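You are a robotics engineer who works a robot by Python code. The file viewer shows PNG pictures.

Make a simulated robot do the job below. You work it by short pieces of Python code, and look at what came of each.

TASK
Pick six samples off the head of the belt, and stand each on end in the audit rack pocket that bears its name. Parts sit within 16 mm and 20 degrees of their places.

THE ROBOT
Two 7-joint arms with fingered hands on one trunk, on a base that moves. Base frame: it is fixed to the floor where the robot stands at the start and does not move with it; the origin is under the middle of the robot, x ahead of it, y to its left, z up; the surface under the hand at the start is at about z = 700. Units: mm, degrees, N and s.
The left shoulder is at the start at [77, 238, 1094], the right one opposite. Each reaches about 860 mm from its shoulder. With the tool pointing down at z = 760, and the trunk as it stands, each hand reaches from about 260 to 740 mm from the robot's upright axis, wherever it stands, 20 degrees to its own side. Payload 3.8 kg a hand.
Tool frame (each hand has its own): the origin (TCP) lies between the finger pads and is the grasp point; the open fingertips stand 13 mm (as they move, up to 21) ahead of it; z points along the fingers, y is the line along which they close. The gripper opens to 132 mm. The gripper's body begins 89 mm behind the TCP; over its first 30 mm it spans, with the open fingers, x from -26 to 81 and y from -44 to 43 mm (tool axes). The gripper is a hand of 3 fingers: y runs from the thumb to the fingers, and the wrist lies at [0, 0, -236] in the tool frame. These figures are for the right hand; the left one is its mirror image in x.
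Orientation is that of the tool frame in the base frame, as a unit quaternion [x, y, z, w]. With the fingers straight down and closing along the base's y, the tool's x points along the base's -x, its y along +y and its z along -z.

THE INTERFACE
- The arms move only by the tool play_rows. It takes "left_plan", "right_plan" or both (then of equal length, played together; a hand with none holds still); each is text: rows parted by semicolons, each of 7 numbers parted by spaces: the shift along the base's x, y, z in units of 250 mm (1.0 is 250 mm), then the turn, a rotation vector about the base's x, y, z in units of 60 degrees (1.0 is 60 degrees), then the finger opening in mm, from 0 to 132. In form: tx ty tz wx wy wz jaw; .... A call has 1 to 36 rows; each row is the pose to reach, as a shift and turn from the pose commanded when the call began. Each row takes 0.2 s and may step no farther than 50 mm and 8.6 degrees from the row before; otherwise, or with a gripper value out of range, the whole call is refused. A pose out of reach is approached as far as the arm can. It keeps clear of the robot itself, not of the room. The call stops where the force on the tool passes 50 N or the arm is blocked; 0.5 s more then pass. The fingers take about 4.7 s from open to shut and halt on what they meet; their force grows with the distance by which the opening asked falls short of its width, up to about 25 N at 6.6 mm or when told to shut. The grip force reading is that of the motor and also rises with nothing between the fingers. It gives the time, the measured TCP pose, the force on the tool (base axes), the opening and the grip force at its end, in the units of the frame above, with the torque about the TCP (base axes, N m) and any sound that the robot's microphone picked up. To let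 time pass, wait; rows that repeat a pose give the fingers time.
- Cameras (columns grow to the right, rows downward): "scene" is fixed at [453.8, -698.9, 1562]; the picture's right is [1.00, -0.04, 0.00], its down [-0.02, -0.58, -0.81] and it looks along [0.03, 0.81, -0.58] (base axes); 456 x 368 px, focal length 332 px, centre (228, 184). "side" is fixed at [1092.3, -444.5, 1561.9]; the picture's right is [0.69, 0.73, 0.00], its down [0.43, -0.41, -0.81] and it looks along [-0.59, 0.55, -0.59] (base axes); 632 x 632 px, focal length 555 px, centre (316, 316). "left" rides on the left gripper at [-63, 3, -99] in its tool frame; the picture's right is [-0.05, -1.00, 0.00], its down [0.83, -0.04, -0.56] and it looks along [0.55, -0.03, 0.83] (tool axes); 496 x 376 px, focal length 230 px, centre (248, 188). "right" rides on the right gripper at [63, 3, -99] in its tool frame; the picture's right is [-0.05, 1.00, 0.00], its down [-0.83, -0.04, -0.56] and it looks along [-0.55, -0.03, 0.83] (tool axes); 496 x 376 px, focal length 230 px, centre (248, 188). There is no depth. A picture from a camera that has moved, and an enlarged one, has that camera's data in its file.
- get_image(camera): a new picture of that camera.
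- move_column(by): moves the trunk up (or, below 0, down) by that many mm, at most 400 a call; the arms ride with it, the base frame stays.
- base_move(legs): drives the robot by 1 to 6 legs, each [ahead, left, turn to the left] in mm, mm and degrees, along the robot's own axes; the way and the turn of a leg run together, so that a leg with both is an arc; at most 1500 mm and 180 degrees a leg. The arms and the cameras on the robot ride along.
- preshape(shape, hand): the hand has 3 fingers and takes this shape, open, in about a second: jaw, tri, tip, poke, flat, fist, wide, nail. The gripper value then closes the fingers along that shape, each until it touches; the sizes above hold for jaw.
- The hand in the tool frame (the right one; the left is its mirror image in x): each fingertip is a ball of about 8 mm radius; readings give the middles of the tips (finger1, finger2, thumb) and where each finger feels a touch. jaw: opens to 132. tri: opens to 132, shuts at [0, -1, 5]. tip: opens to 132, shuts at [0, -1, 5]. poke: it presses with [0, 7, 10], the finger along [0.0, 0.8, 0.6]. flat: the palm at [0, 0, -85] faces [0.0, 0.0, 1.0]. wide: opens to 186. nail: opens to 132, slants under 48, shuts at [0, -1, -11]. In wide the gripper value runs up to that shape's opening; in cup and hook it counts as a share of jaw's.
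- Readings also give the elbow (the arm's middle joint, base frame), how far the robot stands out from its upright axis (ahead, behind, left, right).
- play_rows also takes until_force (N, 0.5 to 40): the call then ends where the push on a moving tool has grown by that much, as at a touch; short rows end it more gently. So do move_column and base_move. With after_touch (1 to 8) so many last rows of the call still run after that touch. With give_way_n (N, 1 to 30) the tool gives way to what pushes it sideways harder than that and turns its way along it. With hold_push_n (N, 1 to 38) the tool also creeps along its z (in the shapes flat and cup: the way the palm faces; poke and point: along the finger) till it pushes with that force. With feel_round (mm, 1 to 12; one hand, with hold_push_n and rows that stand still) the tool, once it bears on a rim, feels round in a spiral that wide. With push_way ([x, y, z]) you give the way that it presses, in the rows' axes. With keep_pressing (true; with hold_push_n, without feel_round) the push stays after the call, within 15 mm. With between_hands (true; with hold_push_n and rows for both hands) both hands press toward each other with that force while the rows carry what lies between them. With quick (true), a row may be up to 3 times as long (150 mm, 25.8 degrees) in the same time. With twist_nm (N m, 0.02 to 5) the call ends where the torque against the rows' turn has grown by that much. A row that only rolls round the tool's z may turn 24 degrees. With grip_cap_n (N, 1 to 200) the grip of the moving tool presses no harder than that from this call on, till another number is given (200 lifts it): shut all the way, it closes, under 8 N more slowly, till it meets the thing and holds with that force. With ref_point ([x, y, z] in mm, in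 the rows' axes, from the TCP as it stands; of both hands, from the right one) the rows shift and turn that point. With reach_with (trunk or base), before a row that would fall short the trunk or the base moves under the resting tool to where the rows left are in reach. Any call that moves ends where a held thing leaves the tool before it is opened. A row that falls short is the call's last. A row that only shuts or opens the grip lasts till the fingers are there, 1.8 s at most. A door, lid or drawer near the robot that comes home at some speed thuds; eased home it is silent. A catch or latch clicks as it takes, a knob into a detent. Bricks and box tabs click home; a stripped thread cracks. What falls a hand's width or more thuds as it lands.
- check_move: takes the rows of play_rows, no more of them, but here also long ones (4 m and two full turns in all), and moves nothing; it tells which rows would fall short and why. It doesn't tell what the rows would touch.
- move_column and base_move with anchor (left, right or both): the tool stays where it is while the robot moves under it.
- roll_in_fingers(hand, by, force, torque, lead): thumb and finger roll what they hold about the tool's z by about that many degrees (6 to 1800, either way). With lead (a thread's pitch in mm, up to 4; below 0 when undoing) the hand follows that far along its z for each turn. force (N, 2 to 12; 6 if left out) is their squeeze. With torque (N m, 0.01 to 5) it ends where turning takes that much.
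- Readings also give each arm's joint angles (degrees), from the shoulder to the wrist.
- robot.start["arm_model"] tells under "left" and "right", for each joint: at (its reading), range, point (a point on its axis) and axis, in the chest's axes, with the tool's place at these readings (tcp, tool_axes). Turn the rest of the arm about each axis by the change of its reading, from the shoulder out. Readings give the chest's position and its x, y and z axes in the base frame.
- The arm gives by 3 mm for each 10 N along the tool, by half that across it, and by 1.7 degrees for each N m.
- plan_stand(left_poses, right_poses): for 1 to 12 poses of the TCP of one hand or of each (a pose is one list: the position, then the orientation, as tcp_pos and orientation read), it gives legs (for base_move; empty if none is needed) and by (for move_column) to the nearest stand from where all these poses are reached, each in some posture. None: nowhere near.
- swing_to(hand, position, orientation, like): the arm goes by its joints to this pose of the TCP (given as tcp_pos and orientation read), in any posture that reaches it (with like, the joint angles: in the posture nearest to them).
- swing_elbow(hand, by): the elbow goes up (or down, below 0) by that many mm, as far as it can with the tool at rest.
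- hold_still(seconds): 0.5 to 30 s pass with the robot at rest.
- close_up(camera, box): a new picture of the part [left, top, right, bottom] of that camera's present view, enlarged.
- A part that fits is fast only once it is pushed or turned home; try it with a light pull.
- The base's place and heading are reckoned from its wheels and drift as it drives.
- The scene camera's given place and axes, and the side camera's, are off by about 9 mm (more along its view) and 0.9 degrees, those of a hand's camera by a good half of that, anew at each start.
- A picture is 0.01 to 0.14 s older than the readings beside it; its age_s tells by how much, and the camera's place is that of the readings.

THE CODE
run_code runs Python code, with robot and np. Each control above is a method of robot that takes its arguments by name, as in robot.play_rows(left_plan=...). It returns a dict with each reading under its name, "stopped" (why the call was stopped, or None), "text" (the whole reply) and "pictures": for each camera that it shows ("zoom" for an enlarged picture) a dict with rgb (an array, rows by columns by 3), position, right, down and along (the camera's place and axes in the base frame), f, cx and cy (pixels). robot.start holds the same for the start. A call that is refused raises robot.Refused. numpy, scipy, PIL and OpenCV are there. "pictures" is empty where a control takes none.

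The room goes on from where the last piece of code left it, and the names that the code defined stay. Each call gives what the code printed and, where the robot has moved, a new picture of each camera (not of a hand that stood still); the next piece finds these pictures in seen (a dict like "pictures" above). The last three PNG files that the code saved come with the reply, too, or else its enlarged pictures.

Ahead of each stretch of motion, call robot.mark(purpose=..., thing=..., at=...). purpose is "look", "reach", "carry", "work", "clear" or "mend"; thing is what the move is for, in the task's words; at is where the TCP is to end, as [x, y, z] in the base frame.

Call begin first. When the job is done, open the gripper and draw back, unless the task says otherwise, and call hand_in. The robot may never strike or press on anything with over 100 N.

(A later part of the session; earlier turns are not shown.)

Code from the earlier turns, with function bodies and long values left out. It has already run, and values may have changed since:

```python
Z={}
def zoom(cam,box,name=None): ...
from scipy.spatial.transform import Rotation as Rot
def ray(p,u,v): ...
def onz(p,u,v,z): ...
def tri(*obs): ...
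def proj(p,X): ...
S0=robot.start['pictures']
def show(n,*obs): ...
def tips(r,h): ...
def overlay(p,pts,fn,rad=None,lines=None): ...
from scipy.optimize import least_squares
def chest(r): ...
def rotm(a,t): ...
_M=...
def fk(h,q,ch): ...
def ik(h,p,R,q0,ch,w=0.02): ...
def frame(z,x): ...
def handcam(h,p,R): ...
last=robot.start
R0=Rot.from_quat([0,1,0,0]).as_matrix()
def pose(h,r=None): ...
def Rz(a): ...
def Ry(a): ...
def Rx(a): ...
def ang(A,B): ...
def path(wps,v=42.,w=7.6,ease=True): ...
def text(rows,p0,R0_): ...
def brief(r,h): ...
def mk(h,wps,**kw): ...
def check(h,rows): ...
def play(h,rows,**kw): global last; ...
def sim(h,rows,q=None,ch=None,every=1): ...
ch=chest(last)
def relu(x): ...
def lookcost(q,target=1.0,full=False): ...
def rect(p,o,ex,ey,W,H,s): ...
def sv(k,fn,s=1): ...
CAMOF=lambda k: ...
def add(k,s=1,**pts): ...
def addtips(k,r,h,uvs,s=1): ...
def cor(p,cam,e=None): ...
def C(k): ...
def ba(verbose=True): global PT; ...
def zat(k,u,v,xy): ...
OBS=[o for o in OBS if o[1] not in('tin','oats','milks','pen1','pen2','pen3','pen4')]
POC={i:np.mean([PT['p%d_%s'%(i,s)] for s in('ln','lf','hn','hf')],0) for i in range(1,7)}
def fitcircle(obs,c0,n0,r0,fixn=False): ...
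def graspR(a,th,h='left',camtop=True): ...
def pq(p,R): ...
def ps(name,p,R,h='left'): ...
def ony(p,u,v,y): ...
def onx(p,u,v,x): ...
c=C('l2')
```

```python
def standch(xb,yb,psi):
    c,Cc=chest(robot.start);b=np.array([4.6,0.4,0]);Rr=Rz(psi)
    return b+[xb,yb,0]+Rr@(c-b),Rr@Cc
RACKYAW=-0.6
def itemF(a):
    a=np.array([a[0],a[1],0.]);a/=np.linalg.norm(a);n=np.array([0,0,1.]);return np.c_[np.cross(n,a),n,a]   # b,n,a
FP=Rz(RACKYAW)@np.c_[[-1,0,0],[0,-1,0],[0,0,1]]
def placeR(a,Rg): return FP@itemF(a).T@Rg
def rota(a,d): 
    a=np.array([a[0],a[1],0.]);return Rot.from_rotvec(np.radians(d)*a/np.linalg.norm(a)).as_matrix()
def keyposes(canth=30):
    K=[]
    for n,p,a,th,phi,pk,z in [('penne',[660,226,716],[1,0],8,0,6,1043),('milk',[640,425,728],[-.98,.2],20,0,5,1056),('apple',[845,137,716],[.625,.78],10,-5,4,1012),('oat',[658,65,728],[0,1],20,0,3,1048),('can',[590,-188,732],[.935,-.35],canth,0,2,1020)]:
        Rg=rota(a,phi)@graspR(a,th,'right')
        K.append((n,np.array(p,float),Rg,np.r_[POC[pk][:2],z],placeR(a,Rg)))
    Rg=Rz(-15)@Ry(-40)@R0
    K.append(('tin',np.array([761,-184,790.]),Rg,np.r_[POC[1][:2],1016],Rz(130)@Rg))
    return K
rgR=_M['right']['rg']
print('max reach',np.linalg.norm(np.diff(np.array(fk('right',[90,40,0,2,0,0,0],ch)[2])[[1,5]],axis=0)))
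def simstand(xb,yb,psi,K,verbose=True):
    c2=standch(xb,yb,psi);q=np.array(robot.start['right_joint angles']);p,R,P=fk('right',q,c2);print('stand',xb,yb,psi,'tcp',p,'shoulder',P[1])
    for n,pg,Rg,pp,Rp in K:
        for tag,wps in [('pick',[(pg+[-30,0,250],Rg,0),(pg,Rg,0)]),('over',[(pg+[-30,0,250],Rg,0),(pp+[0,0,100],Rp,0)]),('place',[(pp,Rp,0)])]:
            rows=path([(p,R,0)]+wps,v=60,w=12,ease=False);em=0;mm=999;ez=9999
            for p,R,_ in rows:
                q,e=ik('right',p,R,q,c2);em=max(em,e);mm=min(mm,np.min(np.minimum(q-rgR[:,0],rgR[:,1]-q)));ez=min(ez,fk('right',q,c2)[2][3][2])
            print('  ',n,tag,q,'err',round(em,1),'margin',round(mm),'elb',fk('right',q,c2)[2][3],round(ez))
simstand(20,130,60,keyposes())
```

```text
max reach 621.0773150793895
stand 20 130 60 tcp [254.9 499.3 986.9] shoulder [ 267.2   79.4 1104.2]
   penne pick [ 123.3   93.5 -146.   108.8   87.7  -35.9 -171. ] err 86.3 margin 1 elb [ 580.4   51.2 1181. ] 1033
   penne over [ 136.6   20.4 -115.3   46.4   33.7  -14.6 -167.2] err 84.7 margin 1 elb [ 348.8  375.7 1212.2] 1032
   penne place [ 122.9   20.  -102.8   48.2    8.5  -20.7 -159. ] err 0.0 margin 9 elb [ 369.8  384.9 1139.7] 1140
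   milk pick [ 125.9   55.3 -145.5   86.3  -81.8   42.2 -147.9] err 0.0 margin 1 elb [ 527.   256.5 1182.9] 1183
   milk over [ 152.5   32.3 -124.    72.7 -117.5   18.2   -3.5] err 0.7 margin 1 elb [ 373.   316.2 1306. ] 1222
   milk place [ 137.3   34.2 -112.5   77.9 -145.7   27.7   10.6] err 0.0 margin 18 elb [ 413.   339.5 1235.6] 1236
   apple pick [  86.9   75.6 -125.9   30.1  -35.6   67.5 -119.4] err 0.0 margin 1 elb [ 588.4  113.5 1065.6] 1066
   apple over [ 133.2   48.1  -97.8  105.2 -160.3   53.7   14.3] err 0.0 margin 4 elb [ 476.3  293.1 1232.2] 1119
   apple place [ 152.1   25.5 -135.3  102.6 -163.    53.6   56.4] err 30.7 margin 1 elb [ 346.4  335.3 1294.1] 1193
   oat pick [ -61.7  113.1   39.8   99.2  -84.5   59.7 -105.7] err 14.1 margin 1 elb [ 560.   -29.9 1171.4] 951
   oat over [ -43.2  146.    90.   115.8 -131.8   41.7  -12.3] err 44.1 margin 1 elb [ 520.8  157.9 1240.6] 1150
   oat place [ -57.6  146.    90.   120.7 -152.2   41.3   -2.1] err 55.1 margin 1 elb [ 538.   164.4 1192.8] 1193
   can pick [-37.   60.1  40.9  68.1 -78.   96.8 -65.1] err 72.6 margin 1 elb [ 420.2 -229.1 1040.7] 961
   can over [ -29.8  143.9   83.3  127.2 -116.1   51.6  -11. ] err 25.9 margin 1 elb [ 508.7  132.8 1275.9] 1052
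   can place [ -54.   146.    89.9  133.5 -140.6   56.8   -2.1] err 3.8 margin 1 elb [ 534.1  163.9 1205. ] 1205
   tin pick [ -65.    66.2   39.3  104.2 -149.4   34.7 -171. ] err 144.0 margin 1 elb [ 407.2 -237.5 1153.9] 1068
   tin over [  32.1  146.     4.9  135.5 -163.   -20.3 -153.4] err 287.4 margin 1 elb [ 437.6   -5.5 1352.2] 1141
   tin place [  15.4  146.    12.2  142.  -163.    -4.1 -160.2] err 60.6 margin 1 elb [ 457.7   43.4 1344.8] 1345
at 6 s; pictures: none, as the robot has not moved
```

```python
def swivel(h,q,ch):
    P=fk(h,q,ch)[2];S,E,W=P[1],P[3],P[5];u=(W-S)/np.linalg.norm(W-S)
    rt=np.cross(u,[0,0,1.]);rt/=np.linalg.norm(rt);up=np.cross(rt,u)
    return np.degrees(np.arctan2((E-S)@up,(E-S)@rt))   # 0 = out to the right, 90 = up
def iks(h,p,R,sw,q0,ch):
    def f(q):
        pp,RR,_=fk(h,q,ch)
        return np.r_[pp-p,300*Rot.from_matrix(RR@R.T).as_rotvec(),(swivel(h,q,ch)-sw+180)%360-180,0.01*(q-q0)]
    s=least_squares(f,q0,max_nfev=80);q=s.x.copy()
    if q[5]>0 and False: q[4]-=180;q[5]*=-1;q[6]+=180
    return (q+180)%360-180,np.linalg.norm(s.fun[:6])
def table(xb,yb,psi,K,sws=(-30,0,30,60)):
    c2=standch(xb,yb,psi);print('STAND',xb,yb,psi,'shoulder',fk('right',robot.start['right_joint angles'],c2)[2][1])
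    for n,pg,Rg,pp,Rp in K:
        for tag,p,R in [('pick',pg,Rg),('place',pp,Rp),('over',pp+[0,0,90],Rp)]:
            for sw in sws:
                q,e=iks('right',p,R,sw,np.array([95,50,-70,80,80,-70,70.]),c2)
                print(' ',n,tag,sw,np.round(q),'e',round(e),'m',round(np.min(np.minimum(q-rgR[:,0],rgR[:,1]-q))),'elb',np.round(fk('right',q,c2)[2][3]))
table(20,130,60,keyposes(),(0,40))
c=cor(S0['side'],'side')
for n,u,v in [('bench leg',271,203),('sink leg',302,190),('bucket',398,174),('wheelie',490,127)]: print(n,onz(c,u,v,0))
print('blue bin',tri((C('s_rackfar'),463,181),(C('c_rack3'),240,272)))
```

```text
STAND 20 130 60 shoulder [ 267.2   79.4 1104.2]
  penne pick 0 [ 25.  80. -11.  90.  85. -82. 158.] e 0 m 14 elb [ 565.  -37. 1014.]
  penne pick 40 [  91.   97. -106.   92.  113.  -52.  153.] e 0 m 19 elb [ 585.   24. 1142.]
  penne place 0 [112.  20. -75.  48.  13. -23. 168.] e 0 m 4 elb [ 383.  382. 1090.]
  penne place 40 [ 127.   19. -113.   48. -174.   20.   34.] e 0 m -10 elb [ 359.  386. 1156.]
  penne over 0 [120.  22. -72.  47.  33. -26. 150.] e 0 m 22 elb [ 379.  382. 1138.]
  penne over 40 [ 134.   21. -111.   47. -149.   16.   10.] e 0 m 15 elb [ 356.  377. 1202.]
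  milk pick 0 [ 75.  65. -60.  87.  59. -85.  22.] e 0 m 30 elb [ 574.  150. 1017.]
  milk pick 40 [ 112.   65. -120.   87.   83.  -58.   32.] e 0 m 27 elb [ 562.  210. 1139.]
  milk place 0 [113.  35. -72.  78.  35. -44. 153.] e 0 m 19 elb [ 455.  343. 1122.]
  milk place 40 [ 137.   34. -113.   78.   34.  -28. -169.] e 0 m 3 elb [ 413.  339. 1236.]
  milk over 0 [121.  36. -69.  74.  48. -47. 143.] e 0 m 29 elb [ 444.  343. 1171.]
  milk over 40 [ 145.   36. -111.   74.   59.  -26.  169.] e 0 m 3 elb [ 404.  322. 1276.]
  apple pick 0 [ 60.  73. -37.  30.  78. -84.  67.] e 0 m 28 elb [ 583.   78. 1016.]
  apple pick 40 [ 75.  78. -89.  30. 116. -73.  66.] e 0 m 28 elb [ 589.   92. 1050.]
  apple place 0 [103.  43. -75. 105.   4. -60. 178.] e 0 m -6 elb [ 500.  303. 1075.]
  apple place 40 [ 134.   40. -116.  105.    5.  -57. -142.] e 0 m 30 elb [ 445.  324. 1224.]
  apple over 0 [111.  46. -70. 105.  17. -61. 171.] e 0 m 1 elb [ 500.  303. 1125.]
  apple over 40 [ 144.   45. -114.  105.   17.  -51. -150.] e 0 m 22 elb [ 445.  293. 1276.]
  oat pick 0 [ -2.  76.  13. 103.  68. -98.  69.] e 0 m 17 elb [ 528. -116. 1014.]
  oat pick 40 [  0. 106. -16. 103.  91. -66.  75.] e 0 m 41 elb [ 560.  -54. 1150.]
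  oat place 0 [105.  56. -68. 123.  27. -64. 167.] e 0 m 5 elb [ 541.  253. 1117.]
  oat place 40 [ 147.   54. -118.  123.   18.  -49. -151.] e 0 m 21 elb [ 478.  248. 1289.]
  oat over 0 [115.  58. -63. 120.  43. -65. 161.] e 0 m 11 elb [ 534.  251. 1169.]
  oat over 40 [ 158.   58. -116.  120.   37.  -41. -164.] e 0 m 8 elb [ 469.  207. 1331.]
  can pick 0 [ 150.  160. -134.   61.   89. -103.  108.] e 0 m -13 elb [ 417. -191. 1023.]
  can pick 40 [ 134.  144. -157.   62.  123.  -83.  103.] e 0 m -10 elb [ 456. -182. 1102.]
  can place 0 [103.  65. -63. 141.  40. -74. 168.] e 0 m 3 elb [ 564.  208. 1124.]
  can place 40 [ 154.   63. -122.  141.   28.  -51. -155.] e 0 m 3 elb [ 494.  196. 1310.]
  can over 0 [114.  67. -56. 136.  58. -76. 163.] e 0 m 8 elb [ 557.  204. 1178.]
  can over 40 [ 169.   68. -122.  136.   52.  -42. -171.] e 0 m 1 elb [ 481.  138. 1349.]
  tin pick 0 [  70.  126.  -25. -169.  107. -109.   81.] e 394 m -171 elb [ 505.  -75. 1256.]
  tin pick 40 [ 110.  152. -138.  103.   38.  -28.   -1.] e 0 m -5 elb [ 399. -209. 1169.]
  tin place 0 [100.  85. -50. 143.  90. -61. -56.] e 0 m 1 elb [ 585.  101. 1160.]
  tin place 40 [-178.   77. -148.  142.   97.  -20.  -59.] e 0 m -112 elb [ 496.   72. 1343.]
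  tin over 0 [120.  87. -54. 134. 107. -65. -61.] e 0 m 10 elb [ 572.   97. 1213.]
  tin over 40 [-161.   76. -151.  134.  136.  -30.  -89.] e 0 m -95 elb [ 467.   27. 1367.]
bench leg [-1546.4  1661.7    -0. ]
sink leg [-1560.2  1949.1     0. ]
bucket [-1291.1  2647.8     0. ]
wheelie [-1421.8  4070.      0. ]
blue bin (array([284.1, 947. , 902.2]), [73.6, 73.6])
at 6 s; pictures: none, as the robot has not moved
```

```python
zoom('scene',[0,120,180,368],'c_body2');zoom('side',[0,120,260,380],'s_body2')
sv('c_body2','a.png',2);sv('s_body2','b.png',1.5)
for x in [840,860,880,900,920]:
    ps('x%d'%x,[x,100,716],graspR([0,1],0,'right'),'right')
```

```text
x840 wrist [840. 100. 952.] legs: [[0.0, 75.0, 0.0], [0.0, 0.0, 60.0]]
by: -200.0
x860 wrist [860. 100. 952.] legs: None
by: None
x880 wrist [880. 100. 952.] legs: None
by: None
x900 wrist [900. 100. 952.] legs: None
by: None
x920 wrist [920. 100. 952.] legs: None
by: None
at 6 s; pictures: scene, side, a.png, b.png
```

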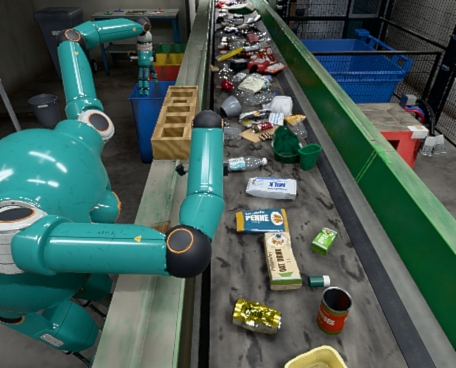

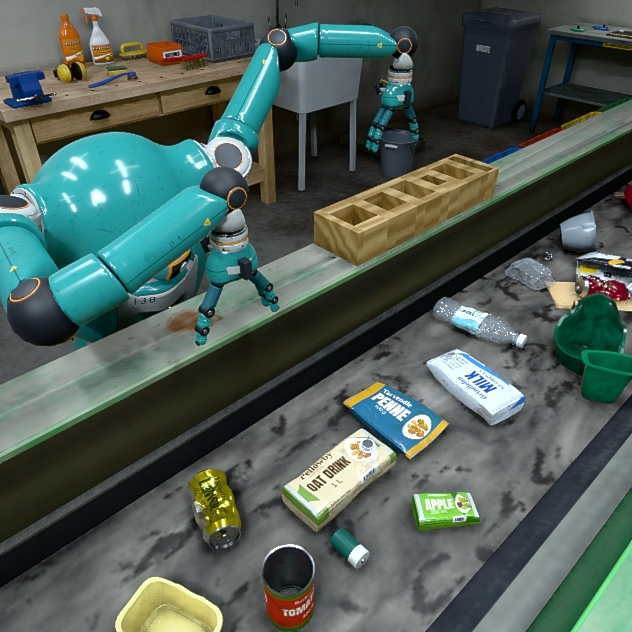

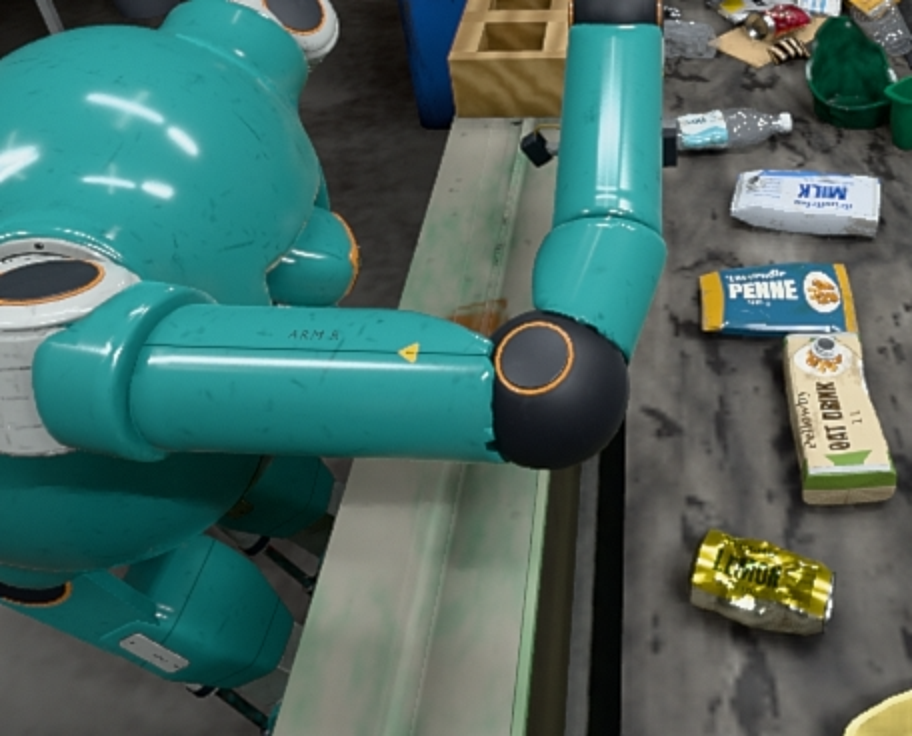

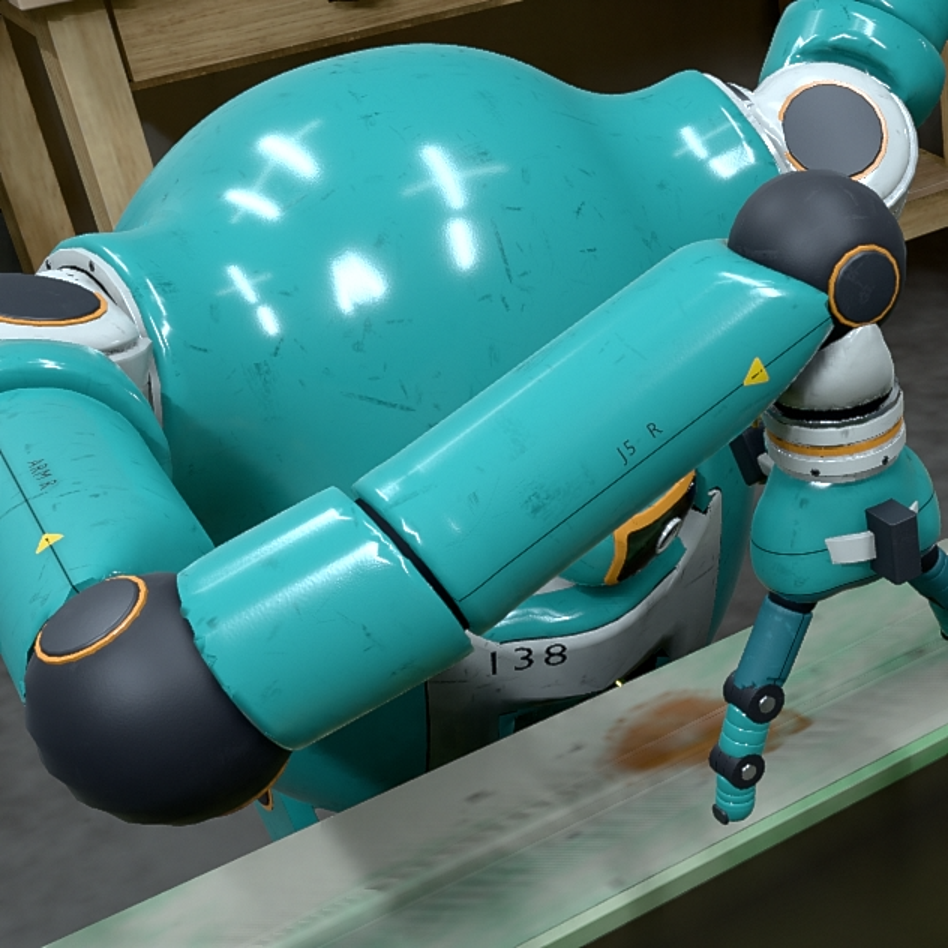

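```python
def supp(c,u,v):
    o,d=ray(c,u,v);o2=o[:2]-[4.6,0.4];t=-(o2@d[:2])/(d[:2]@d[:2]);X=o+t*d;v2=X[:2]-[4.6,.4]
    return round(np.linalg.norm(v2)),round(np.degrees(np.arctan2(v2[1],v2[0]))),round(X[2])
for u,v in [(752,510),(735,590),(715,640)]: print('side',supp(C('s_body2'),u/1.5,v/1.5))
for u,v in [(597,690),(603,620),(620,578),(605,745)]: print('left0',supp(cor(S0['left'],'left'),u/2,v/2))
for u,v in [(268,458),(235,505),(200,535),(130,563)]: print('scene',supp(C('c_body2'),u/2,v/2))
c=C('l2_d')
print('foot',onz(c,463/2,225/2,10),onz(c,388/2,243/2,10))
for y in [150,180,210]: print('knee hub',ony(c,170/2,213/2,y),ony(c,210/2,302/2,y))
def keyposes2():
    K=[]
    for n,p,a,th,phi,pk,z in [('penne',[660,226,716],[1,0],12,0,6,1043),('milk',[640,425,728],[-.98,.2],30,0,5,1056),('apple',[845,137,716],[.625,.78],12,-7,4,1012),('oat',[658,65,728],[0,1],30,0,3,1048),('can',[590,-188,732],[.935,-.35],30,0,2,1020)]:
        Rg=rota(a,phi)@graspR(a,th,'right')
        K.append((n,np.array(p,float),Rg,np.r_[POC[pk][:2],z],placeR(a,Rg)))
    Rg=Rz(-10)@Ry(-40)@Rz(180)@R0
    K.append(('tin',np.array([761,-184,790.]),Rg,np.r_[POC[1][:2],1016],Rz(110)@Rg))
    return K
K=keyposes2()
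table(15,190,62,K[:3],(-20,0,20))
table(15,0,62,K[2:],(-20,0,20))
```

```text
side (172, 59, 892)
side (154, 60, 831)
side (136, 61, 793)
left0 (206, 104, 863)
left0 (184, 106, 786)
left0 (152, 109, 730)
left0 (207, 104, 911)
scene (41, 30, 690)
scene (5, -146, 642)
scene (47, -144, 626)
scene (115, -139, 649)
foot [108.7 140.2  10. ] [114.2  49.7  10. ]
knee hub [ 76.  150.  428.7] [131.9 150.  436.2]
knee hub [ 77.9 180.  467.6] [130.9 180.  474.7]
knee hub [ 79.9 210.  506.5] [129.9 210.  513.2]
STAND 15 190 62 shoulder [ 263.8  147.9 1104.2]
  penne pick -20 [ 10.  64.  19.  90.  74. -99. 147.] e 0 m 16 elb [522.  -7. 948.]
  penne pick 0 [  5.  78.   8.  89.  88. -84. 149.] e 0 m 23 elb [ 543.  -14. 1013.]
  penne pick 20 [  5.  91.  -6.  89. 102. -70. 148.] e 0 m 24 elb [ 560.    2. 1077.]
  penne place -20 [ 98.  30. -55.  76.  17. -42. 146.] e 0 m 26 elb [ 439.  413. 1039.]
  penne place 0 [109.  36. -74.  76.  18. -38. 166.] e 0 m 6 elb [ 450.  413. 1098.]
  penne place 20 [ 121.   37.  -94.   76.   15.  -34. -173.] e 0 m -1 elb [ 439.  415. 1157.]
  penne over -20 [107.  32. -51.  74.  29. -47. 139.] e 0 m 33 elb [ 436.  422. 1090.]
  penne over 0 [117.  37. -71.  75.  32. -40. 155.] e 0 m 17 elb [ 445.  413. 1146.]
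  penne over 20 [129.  39. -92.  75.  33. -33. 173.] e 0 m -1 elb [ 435.  406. 1204.]
  milk pick -20 [  47.   60.  -27.  102.   33. -103.   17.] e 0 m 12 elb [548. 151. 933.]
  milk pick 0 [ 60.  72. -51. 103.  46. -92.  30.] e 0 m 23 elb [ 576.  163. 1005.]
  milk pick 20 [ 85.  78. -85. 103.  56. -79.  40.] e 0 m 36 elb [ 584.  195. 1079.]
  milk place -20 [101.  38. -50.  92.  41. -67. 136.] e 0 m 36 elb [ 472.  394. 1072.]
  milk place 0 [114.  45. -70.  92.  49. -56. 148.] e 0 m 24 elb [ 484.  383. 1142.]
  milk place 20 [129.  48. -92.  92.  53. -44. 161.] e 0 m 11 elb [ 471.  374. 1213.]
  milk over -20 [111.  38. -47.  86.  50. -71. 131.] e 0 m 41 elb [ 461.  404. 1128.]
  milk over 0 [123.  46. -67.  86.  60. -60. 140.] e 0 m 32 elb [ 471.  382. 1191.]
  milk over 20 [137.  49. -90.  87.  69. -46. 148.] e 0 m 24 elb [ 458.  362. 1255.]
  apple pick -20 [ 42.  72.  -2.  34.  55. -90.  63.] e 0 m 25 elb [572. 105. 993.]
  apple pick 0 [ 44.  77. -23.  34.  74. -85.  65.] e 0 m 30 elb [ 577.  102. 1013.]
  apple pick 20 [ 50.  82. -47.  35.  93. -79.  66.] e 0 m 33 elb [ 582.  106. 1035.]
  apple place -20 [ 83.  44. -54. 120.   4. -72. 160.] e 0 m 12 elb [505. 335. 990.]
  apple place 0 [100.  51. -74. 121.   6. -71. 179.] e 0 m -7 elb [ 521.  344. 1078.]
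  apple place 20 [ 120.   53.  -97.  121.    7.  -69. -162.] e 0 m 10 elb [ 505.  355. 1168.]
  apple over -20 [ 93.  45. -47. 120.  17. -78. 155.] e 0 m 17 elb [ 505.  356. 1042.]
  apple over 0 [109.  54. -67. 121.  21. -72. 172.] e 0 m 0 elb [ 520.  344. 1130.]
  apple over 20 [ 129.   57.  -92.  121.   22.  -65. -169.] e 0 m 3 elb [ 504.  333. 1220.]
STAND 15 0 62 shoulder [ 263.8  -42.1 1104.2]
  apple pick -20 [ 78.  59. -31.  11.  55. -85.  68.] e 24 m 9 elb [ 557.   71. 1019.]
  apple pick 0 [ 79.  60. -52.  11.  75. -83.  69.] e 24 m 9 elb [ 557.   71. 1020.]
  apple pick 20 [ 81.  61. -73.  11.  95. -81.  69.] e 24 m 9 elb [ 557.   72. 1020.]
  apple place -20 [ 99.  24. -57.  68.   7. -45. 155.] e 0 m 17 elb [ 405.  240. 1029.]
  apple place 0 [108.  28. -76.  68.  11. -43. 172.] e 0 m 0 elb [ 415.  243. 1081.]
  apple place 20 [ 119.   29.  -95.   68.   14.  -40. -170.] e 0 m 2 elb [ 406.  248. 1134.]
  apple over -20 [107.  25. -54.  68.  18. -49. 147.] e 0 m 25 elb [ 405.  248. 1078.]
  apple over 0 [116.  30. -72.  68.  24. -45. 162.] e 0 m 10 elb [ 415.  243. 1130.]
  apple over 20 [126.  32. -92.  68.  28. -40. 178.] e 0 m -6 elb [ 405.  239. 1182.]
  oat pick -20 [  35.   64.   -9.   88.   54. -119.   71.] e 0 m -4 elb [550. -96. 942.]
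  oat pick 0 [  42.   77.  -29.   88.   71. -107.   79.] e 0 m 8 elb [ 574.  -95. 1005.]
  oat pick 20 [ 62.  86. -62.  89.  85. -92.  82.] e 0 m 23 elb [ 587.  -73. 1070.]
  oat place -20 [102.  36. -51.  87.  41. -64. 135.] e 0 m 37 elb [ 462.  212. 1071.]
  oat place 0 [114.  43. -70.  88.  48. -54. 147.] e 0 m 25 elb [ 474.  202. 1138.]
  oat place 20 [128.  45. -92.  88.  54. -42. 159.] e 0 m 13 elb [ 461.  195. 1206.]
  oat over -20 [111.  36. -48.  82.  49. -69. 130.] e 0 m 42 elb [ 451.  221. 1126.]
  oat over 0 [123.  43. -68.  82.  60. -58. 139.] e 0 m 33 elb [ 461.  202. 1187.]
  oat over 20 [136.  46. -90.  82.  69. -45. 147.] e 0 m 25 elb [ 448.  184. 1248.]
  can pick -20 [ 162.  168. -129.   80.   80. -111.  130.] e 0 m -21 elb [ 409. -288.  967.]
  can pick 0 [ 151.  160. -138.   81.   95.  -98.  130.] e 0 m -13 elb [ 424. -306. 1022.]
  can pick 20 [ 140.  150. -146.   81.  110.  -85.  128.] e 0 m -3 elb [ 448. -305. 1077.]
  can place -20 [ 91.  46. -47. 114.  36. -74. 145.] e 0 m 27 elb [ 511.  158. 1037.]
  can place 0 [107.  55. -68. 115.  40. -63. 159.] e 0 m 13 elb [ 525.  148. 1122.]
  can place 20 [127.  58. -93. 115.  40. -51. 176.] e 0 m -4 elb [ 509.  142. 1209.]
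  can over -20 [102.  47. -43. 110.  47. -80. 141.] e 0 m 31 elb [ 505.  174. 1094.]
  can over 0 [116.  56. -64. 111.  54. -66. 153.] e 0 m 19 elb [ 518.  147. 1173.]
  can over 20 [136.  60. -90. 111.  58. -52. 164.] e 0 m 8 elb [ 501.  123. 1254.]
  tin pick -20 [ 155.  176. -129.  111.   31.  -67.  141.] e 0 m -29 elb [ 355. -311.  962.]
  tin pick 0 [ 141.  166. -134.  112.   35.  -58.  157.] e 0 m -19 elb [ 379. -334. 1036.]
  tin pick 20 [ 126.  155. -137.  113.   35.  -49.  174.] e 0 m -8 elb [ 410. -330. 1111.]
  tin place -20 [ 93.  55. -39. 123.  68. -87. 134.] e 0 m 21 elb [ 541.  123. 1069.]
  tin place 0 [110.  66. -62. 124.  75. -69. 140.] e 0 m 20 elb [ 552.   96. 1157.]
  tin place 20 [135.  70. -94. 125.  79. -51. 145.] e 0 m 19 elb [ 532.   75. 1246.]
  tin over -20 [105.  56. -37. 116.  79. -92. 133.] e 0 m 23 elb [ 532.  137. 1131.]
  tin over 0 [121.  67. -60. 117.  88. -74. 135.] e 0 m 27 elb [ 540.   93. 1207.]
  tin over 20 [146.  71. -93. 117.  97. -56. 134.] e 0 m 24 elb [ 517.   55. 1287.]
at 6 s; pictures: none, as the robot has not moved
```

```python
wp=[(np.array([520,10,965.]),Rz(-90)@R0,132),(np.array([605,36,920.]),Rz(-179.5)@R0,132)]
rows=mk('right',wp,w=8.2);check('right',rows);q=sim('right',rows,every=6)
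for psi in [0,15,30,45,60]:
    c2=standch(5,190,psi);q,e=ik('right',np.array([610,226,920.]),Rz(-179.5)@R0,q,c2);print(psi,q,round(e,1),fk('right',q,c2)[2][3])
```

```text
24 rows: every row is in reach
right fingertips at the last pose, as now bent (base frame): [[617.0, -38.0, 915.0], [593.0, -39.0, 915.0], [604.0, 110.0, 916.0]]
0 [443.3 -12.9 987.2] [ 110.6   38.9  -53.8  100.9   95.4 -109.3    1.1] 0.0 elb [ 400.2 -291.  1122.5]
6 [485.1  -0.5 976.9] [ 111.9   36.2  -56.9   90.4   92.1 -107.2   40.7] 0.0 elb [ 402.7 -273.8 1124.2]
12 [528.4  12.5 961.8] [ 112.9   31.9  -59.2   78.1   88.5 -105.    79.6] 0.0 elb [ 404.9 -248.9 1121.7]
18 [573.1  26.2 939.5] [ 113.7   25.7  -60.9   62.6   84.4 -102.2  117.3] 0.0 elb [ 404.7 -213.7 1116. ]
23 [605.  36. 920.] [114.8  19.4 -61.8  47.6  81.5 -99.3 141.4] 0.0 elb [ 400.5 -177.9 1112.5]
0 [114.8  19.4 -61.8  47.6  81.5 -99.3 141.4] 0.0 [ 405.5   12.1 1112.5]
15 [ 104.2   44.9  -57.7   75.1   84.3 -102.3  156.4] 0.0 [ 468.5  -30.6 1096. ]
30 [  93.3   69.5  -52.5   94.    90.3 -100.6  165.3] 0.0 [ 509.5  -50.3 1101.3]
45 [ 82.6  98.3 -53.2 108.  100.9 -88.9 167.4] 0.0 [ 519.4  -59.1 1156.4]
60 [ 81.8 127.8 -69.9 117.4 111.  -72.9 160.4] 0.0 [ 489.9  -36.8 1233.8]
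at 6 s; pictures: scene, side
```

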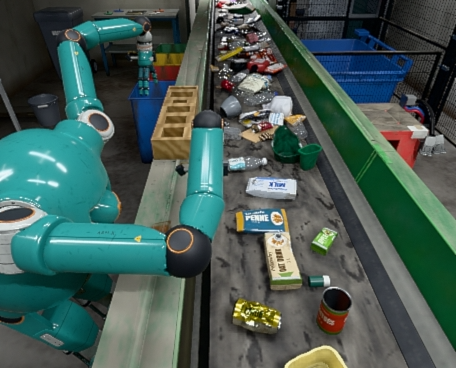

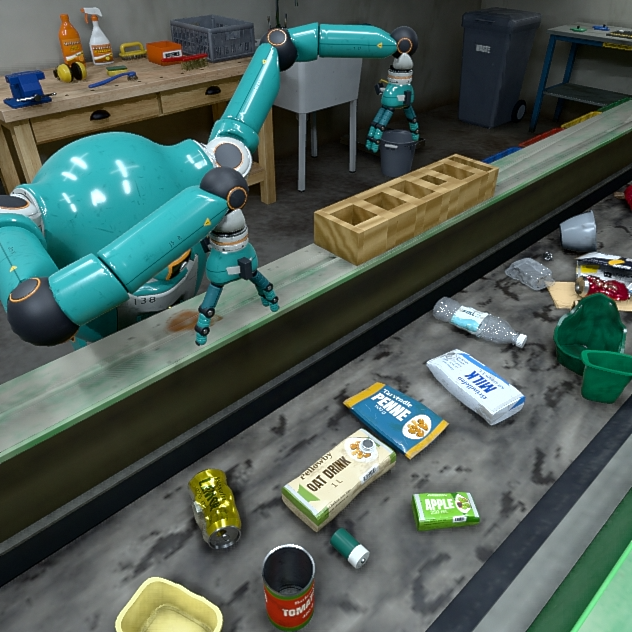

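```python
robot.mark(purpose='reach',thing='penne box',at=[660,226,718])
wp=[(np.array([528,5,960.]),Rz(-80)@R0,132),(np.array([620,24,905.]),Rz(-160)@R0,132)]
r=play('right',mk('right',wp,w=8.2));R1=r
Z['r1']=robot.get_image(camera='right')['pictures']['right']
last=robot.base_move(legs=[[5,190,0]]);brief(last,'right')
```

```text
t 10.8 stopped: None | pos [617.6  25.  903.8] z [-0.004, -0.001, -1.0] x [0.941, 0.339, -0.004] | F [0.5, -0.9, -0.4] T [0.0, 0.01, -0.02] gap 131.7 grip 0.0
  q [118.2, 20.5, -75.3, 43.3, 93.2, -92.4, 118.4] elbow [399.3, -174.9, 1126.6] chest [35.3, -0.4, 1096.5] base [4.6, 0.4, -0.1]
   right joints allow a turn about the tool's z of [50.0, -290.0]
t 13.3 stopped: None | pos [621.1 219.4 904.8] z [-0.002, -0.0, -1.0] x [0.94, 0.341, -0.002] | F [0.6, 0.0, 0.1] T [0.05, -0.04, 0.04] gap 131.7 grip 0.0
  q [118.2, 20.6, -75.3, 43.6, 93.2, -92.3, 118.4] elbow [402.1, 18.0, 1127.4] chest [37.3, 194.8, 1096.4] base [1.9, 197.9, -0.1]
at 13 s; pictures: scene, right, left, side
```

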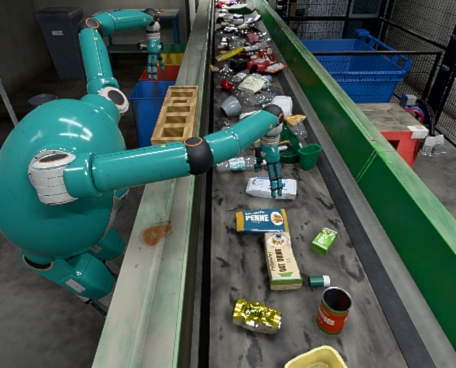

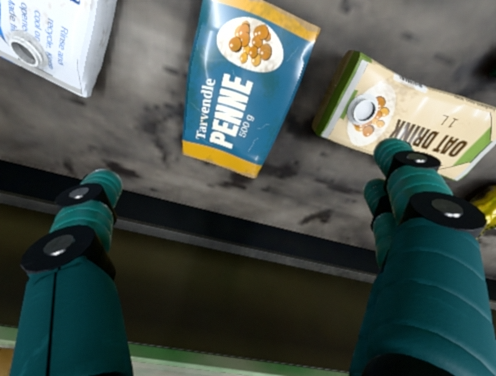

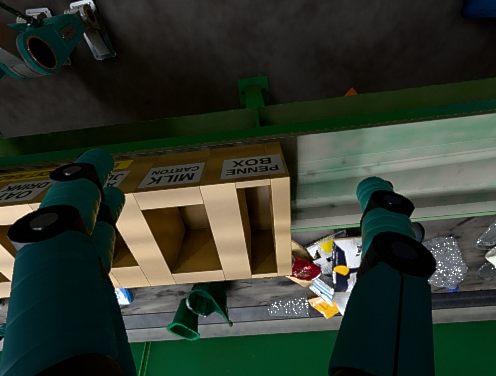

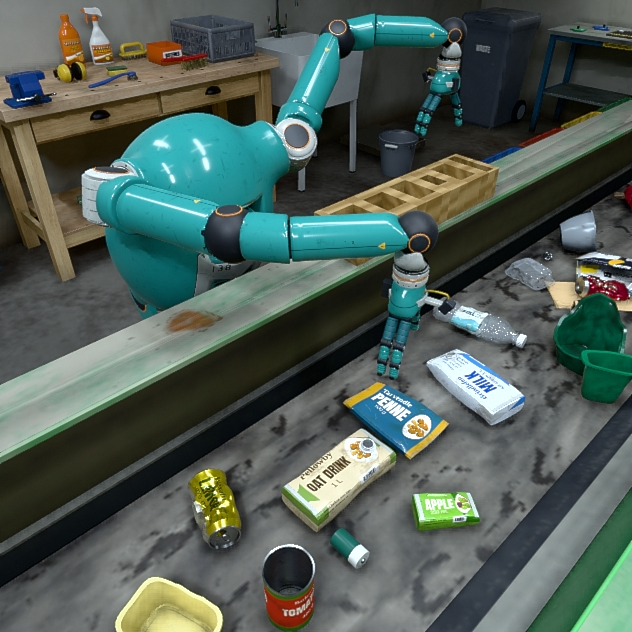

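```python
B1=last
zoom('left',[130,140,320,284],'l3');sv('l3','a.png',2)
zoom('right',[130,0,380,190],'r2');sv('r2','b.png',2)
zoom('side',[355,315,425,385],'s_rt2');overlay(C('s_rt2'),tips(last,'right'),'c.png',8);print(proj(C('s_rt2'),tips(last,'right')))
for n in ['p6_ln','p6_lf','p6_hn','p6_hf','p5_ln','p5_lf','p5_hn','p5_hf']: print(n,2*proj(C('l3'),PT[n]))
for n in ['pen1','pen2','pen4','penP','penE']: print(n,2*proj(C('r2'),PT[n]))
```

```text
[[340.3 531.5]
 [221.6 498.7]
 [524.3  99.1]]
p6_ln [549.9 266.5]
p6_lf [723.6 246. ]
p6_hn [637.2 707.5]
p6_hf [763.1 699.8]
p5_ln [ 54.8 376.7]
p5_lf [381.1 341.6]
p5_hn [213.5 705.7]
p5_hf [483.8 681.3]
pen1 [495.7 700.9]
pen2 [206.8 609.4]
pen4 [753.2 101.5]
penP [396.3 584.7]
penE [477.7 320.7]
at 13 s; pictures: a.png, b.png, c.png
```

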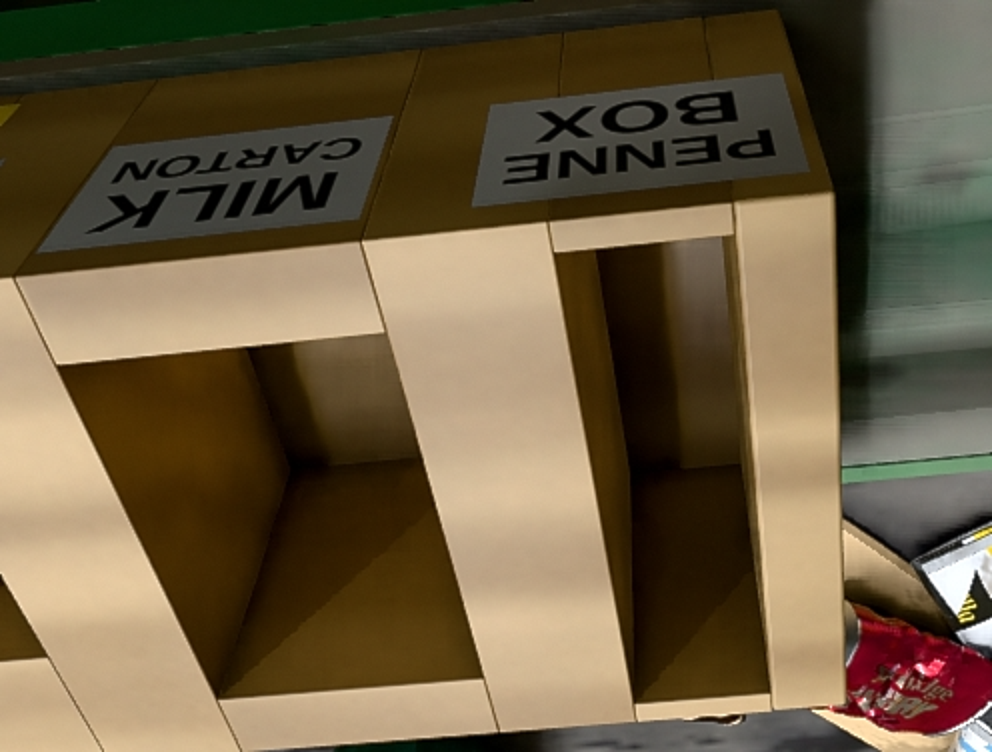

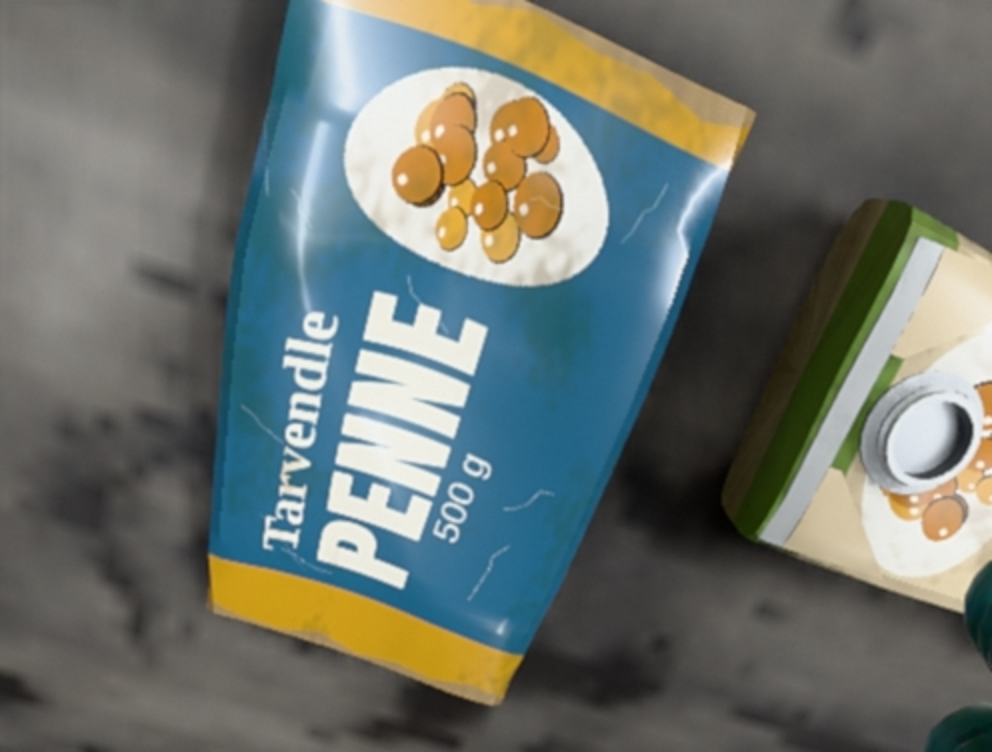

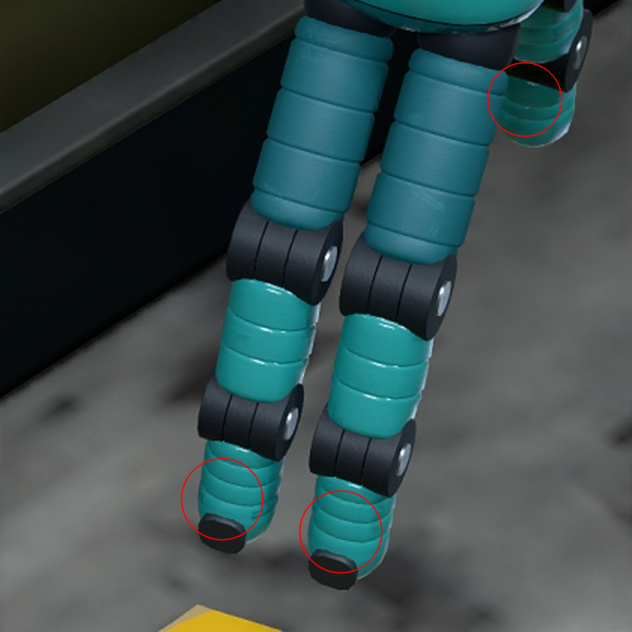

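```python
print('p6 floor',zat('l3',632/2,(467+3)/2,PT['p6_hn']),'p5 floor',zat('l3',(289-5)/2,(467+8)/2,PT['p5_hn']))
last=robot.base_move(legs=[[8,-5,60]],anchor='right');brief(last,'right');print(last['text'])
```

```text
p6 floor [365.9 887.4 903.6] p5 floor [350.9 785.9 907.7]
t 22.0 stopped: None | pos [622.9 208.1 905.8] z [0.0, -0.002, -1.0] x [0.947, 0.322, -0.0] | F [-0.5, -0.5, -0.1] T [-0.01, 0.02, -0.02] gap 131.7 grip 0.0
  q [89.1, 128.4, -79.3, 117.1, 108.3, -72.3, 139.2] elbow [488.5, -46.3, 1223.8] chest [29.8, 225.2, 1095.5] base [13.2, 197.4, 58.8]
time_s: 22.0
left_tcp_pos: [-499.9, 712.9, 1064.8]
left_orientation: [0.91, 0.414, 0.001, 0.003]
left_ft_force: [0.2, -0.7, -0.2]
left_wrist_torque: [-0.02, -0.01, 0.01]
left_finger_gap: 132.0
left_grasp_force: 0.0
left_shape: jaw
left_fingertips: [[-12.2, 74.4, 5.1], [11.8, 73.5, 4.9], [-0.1, -75.5, 4.3]]
left_joint angles: [71.4, 145.0, -74.8, 76.6, -49.6, 89.2, 34.8]
left_elbow: [-405.2, 430.9, 1286.6]
right_tcp_pos: [622.9, 208.1, 905.8]
right_orientation: [0.987, 0.163, 0.0, 0.001]
right_ft_force: [-0.5, -0.5, -0.1]
right_wrist_torque: [-0.01, 0.02, -0.02]
right_finger_gap: 131.7
right_grasp_force: 0.0
right_shape: jaw
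right_fingertips: [[11.9, 73.5, 4.2], [-12.5, 74.3, 4.9], [-0.2, -74.7, 3.6]]
right_joint angles: [89.1, 128.4, -79.3, 117.1, 108.3, -72.3, 139.2]
right_elbow: [488.5, -46.3, 1223.8]
trunk travel left (down, up): [-395.0, 86.0]
robot x, y, heading: [13.2, 197.4, 58.8]
stands out: [397.0, 280.0, 792.0, 601.0]
chest position: [29.8, 225.2, 1095.5]
chest axes: [[0.4704, 0.7793, -0.4139], [-0.8561, 0.5167, 0.0], [0.2139, 0.3544, 0.9103]]
at 22 s; pictures: scene, right, left, side
```

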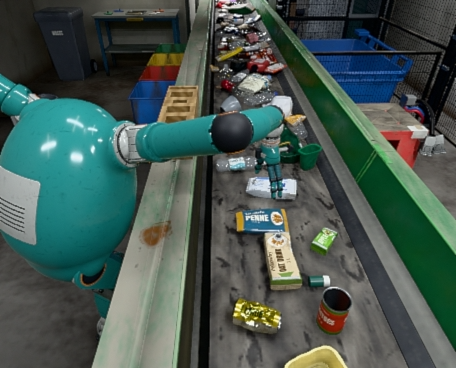

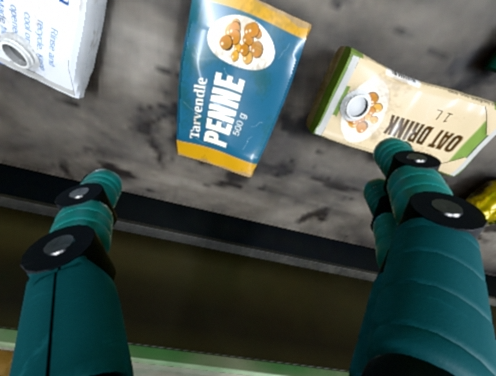

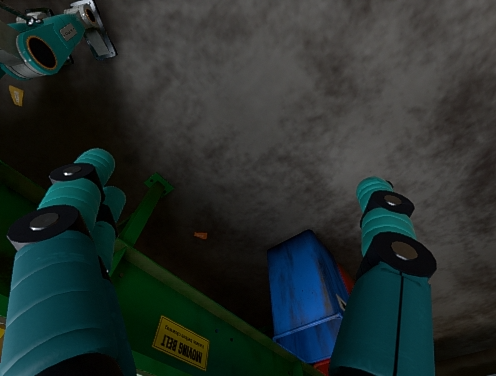

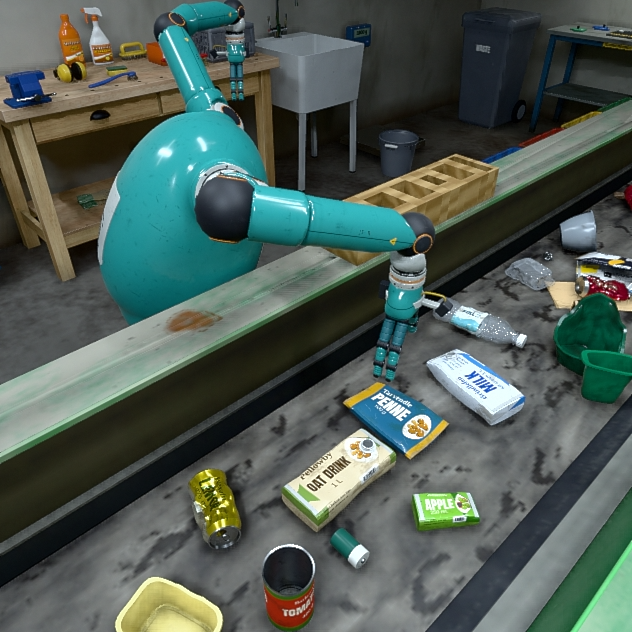

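```python
B2=last
zoom('side',[355,315,425,385],'s_rt3');sv('s_rt3','a.png');print(proj(C('s_rt3'),tips(last,'right')))
zoom('side',[205,45,270,110],'s_lt3');sv('s_lt3','b.png');print(proj(C('s_lt3'),tips(last,'left')))
zoom('scene',[240,150,304,202],'c_rt3');sv('c_rt3','c.png',2);print(2*proj(C('c_rt3'),tips(last,'right')))
```

```text
[[302.5 557. ]
 [184.1 522.4]
 [505.2 123.6]]
[[283.1 516.1]
 [355.2 514.1]
 [348.5 399.6]]
[[568.1 639.7]
 [473.4 667.8]
 [243.2 310.2]]
at 22 s; pictures: a.png, b.png, c.png
```

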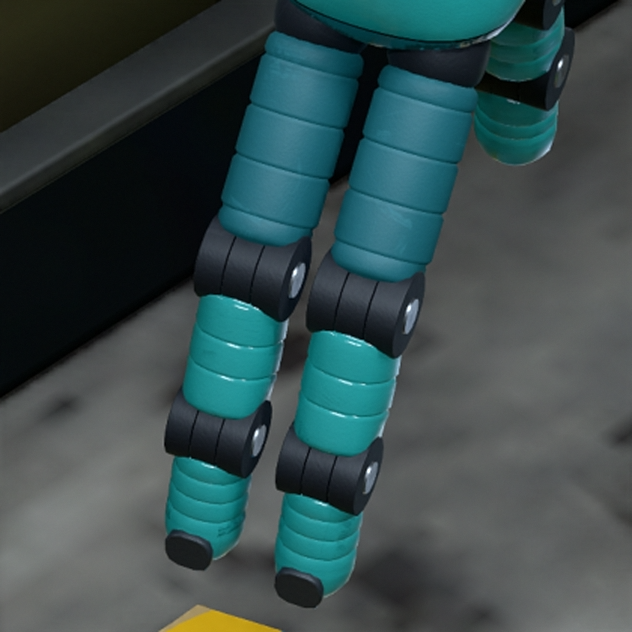

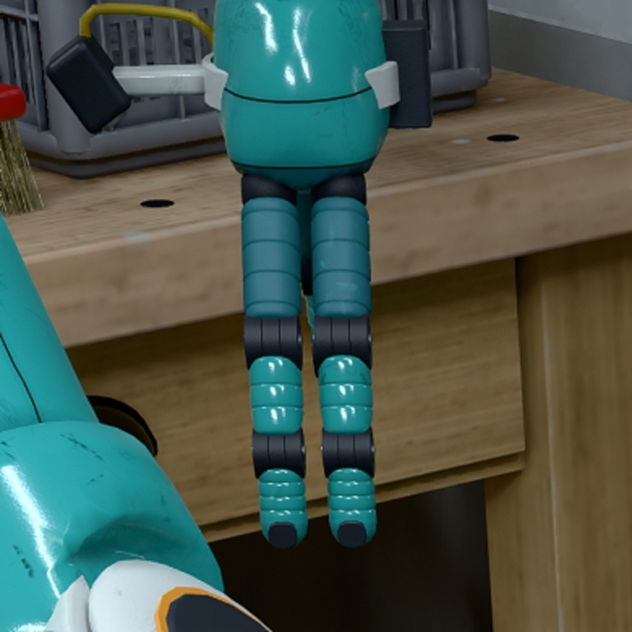

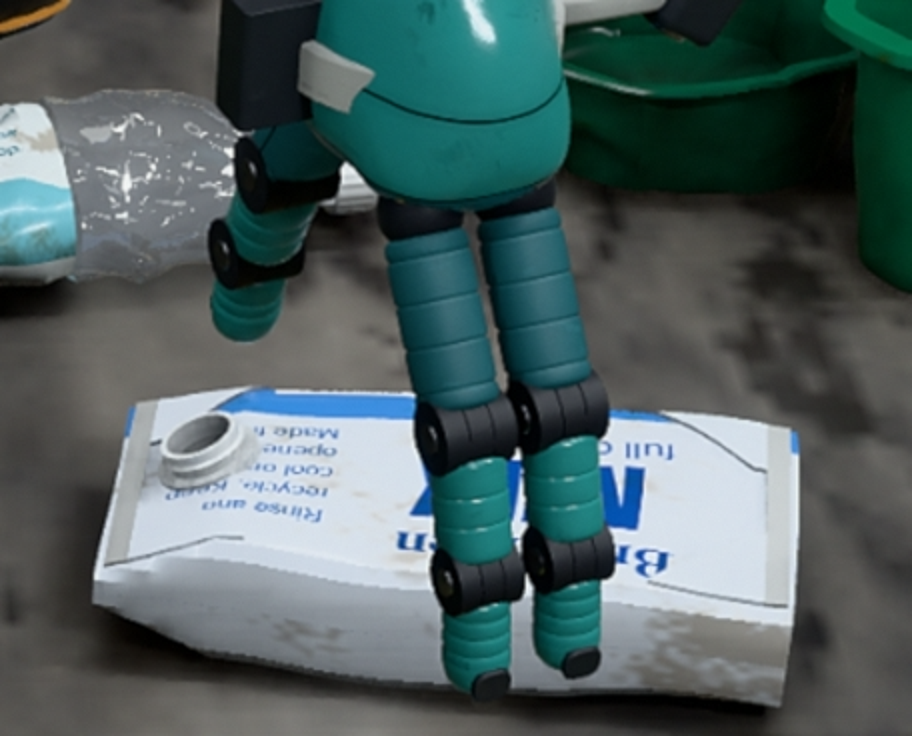

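```python
zoom('right',[150,0,400,190],'r3');sv('r3','a.png',2)
Z['r3f']=robot.get_image(camera='right')['pictures']['right'];sv('r3f','b.png',2)
sv('r1','c.png',2)
for n in ['pen1','pen2','pen4','penP','penE','pen_o','oat_c','oat_d','oats']: print(n,2*proj(C('r3'),PT[n]))
for n in ['pen1','pen2','penP','penE','oat_a','oat_b','oat_c','oat_d','oats','can_L']: print(n,2*proj(C('r1'),PT[n]))
```

```text
pen1 [395.5 691. ]
pen2 [102.5 604.9]
pen4 [632.  75.]
penP [289.8 574.9]
penE [360.7 305. ]
pen_o [289.8 153.9]
oat_c [646.1 512.7]
oat_d [795.3 197.6]
oats [819.2 410.2]
pen1 [225.5 273.3]
pen2 [ 50.  218.3]
penP [131.9 196.7]
penE [116.3  23.3]
oat_a [642.8 266.7]
oat_b [727.7 111.2]
oat_c [290.  151.3]
oat_d [300.4 -60.5]
oats [347.6  79. ]
can_L [710.4 445.9]
at 22 s; pictures: a.png, b.png, c.png
```

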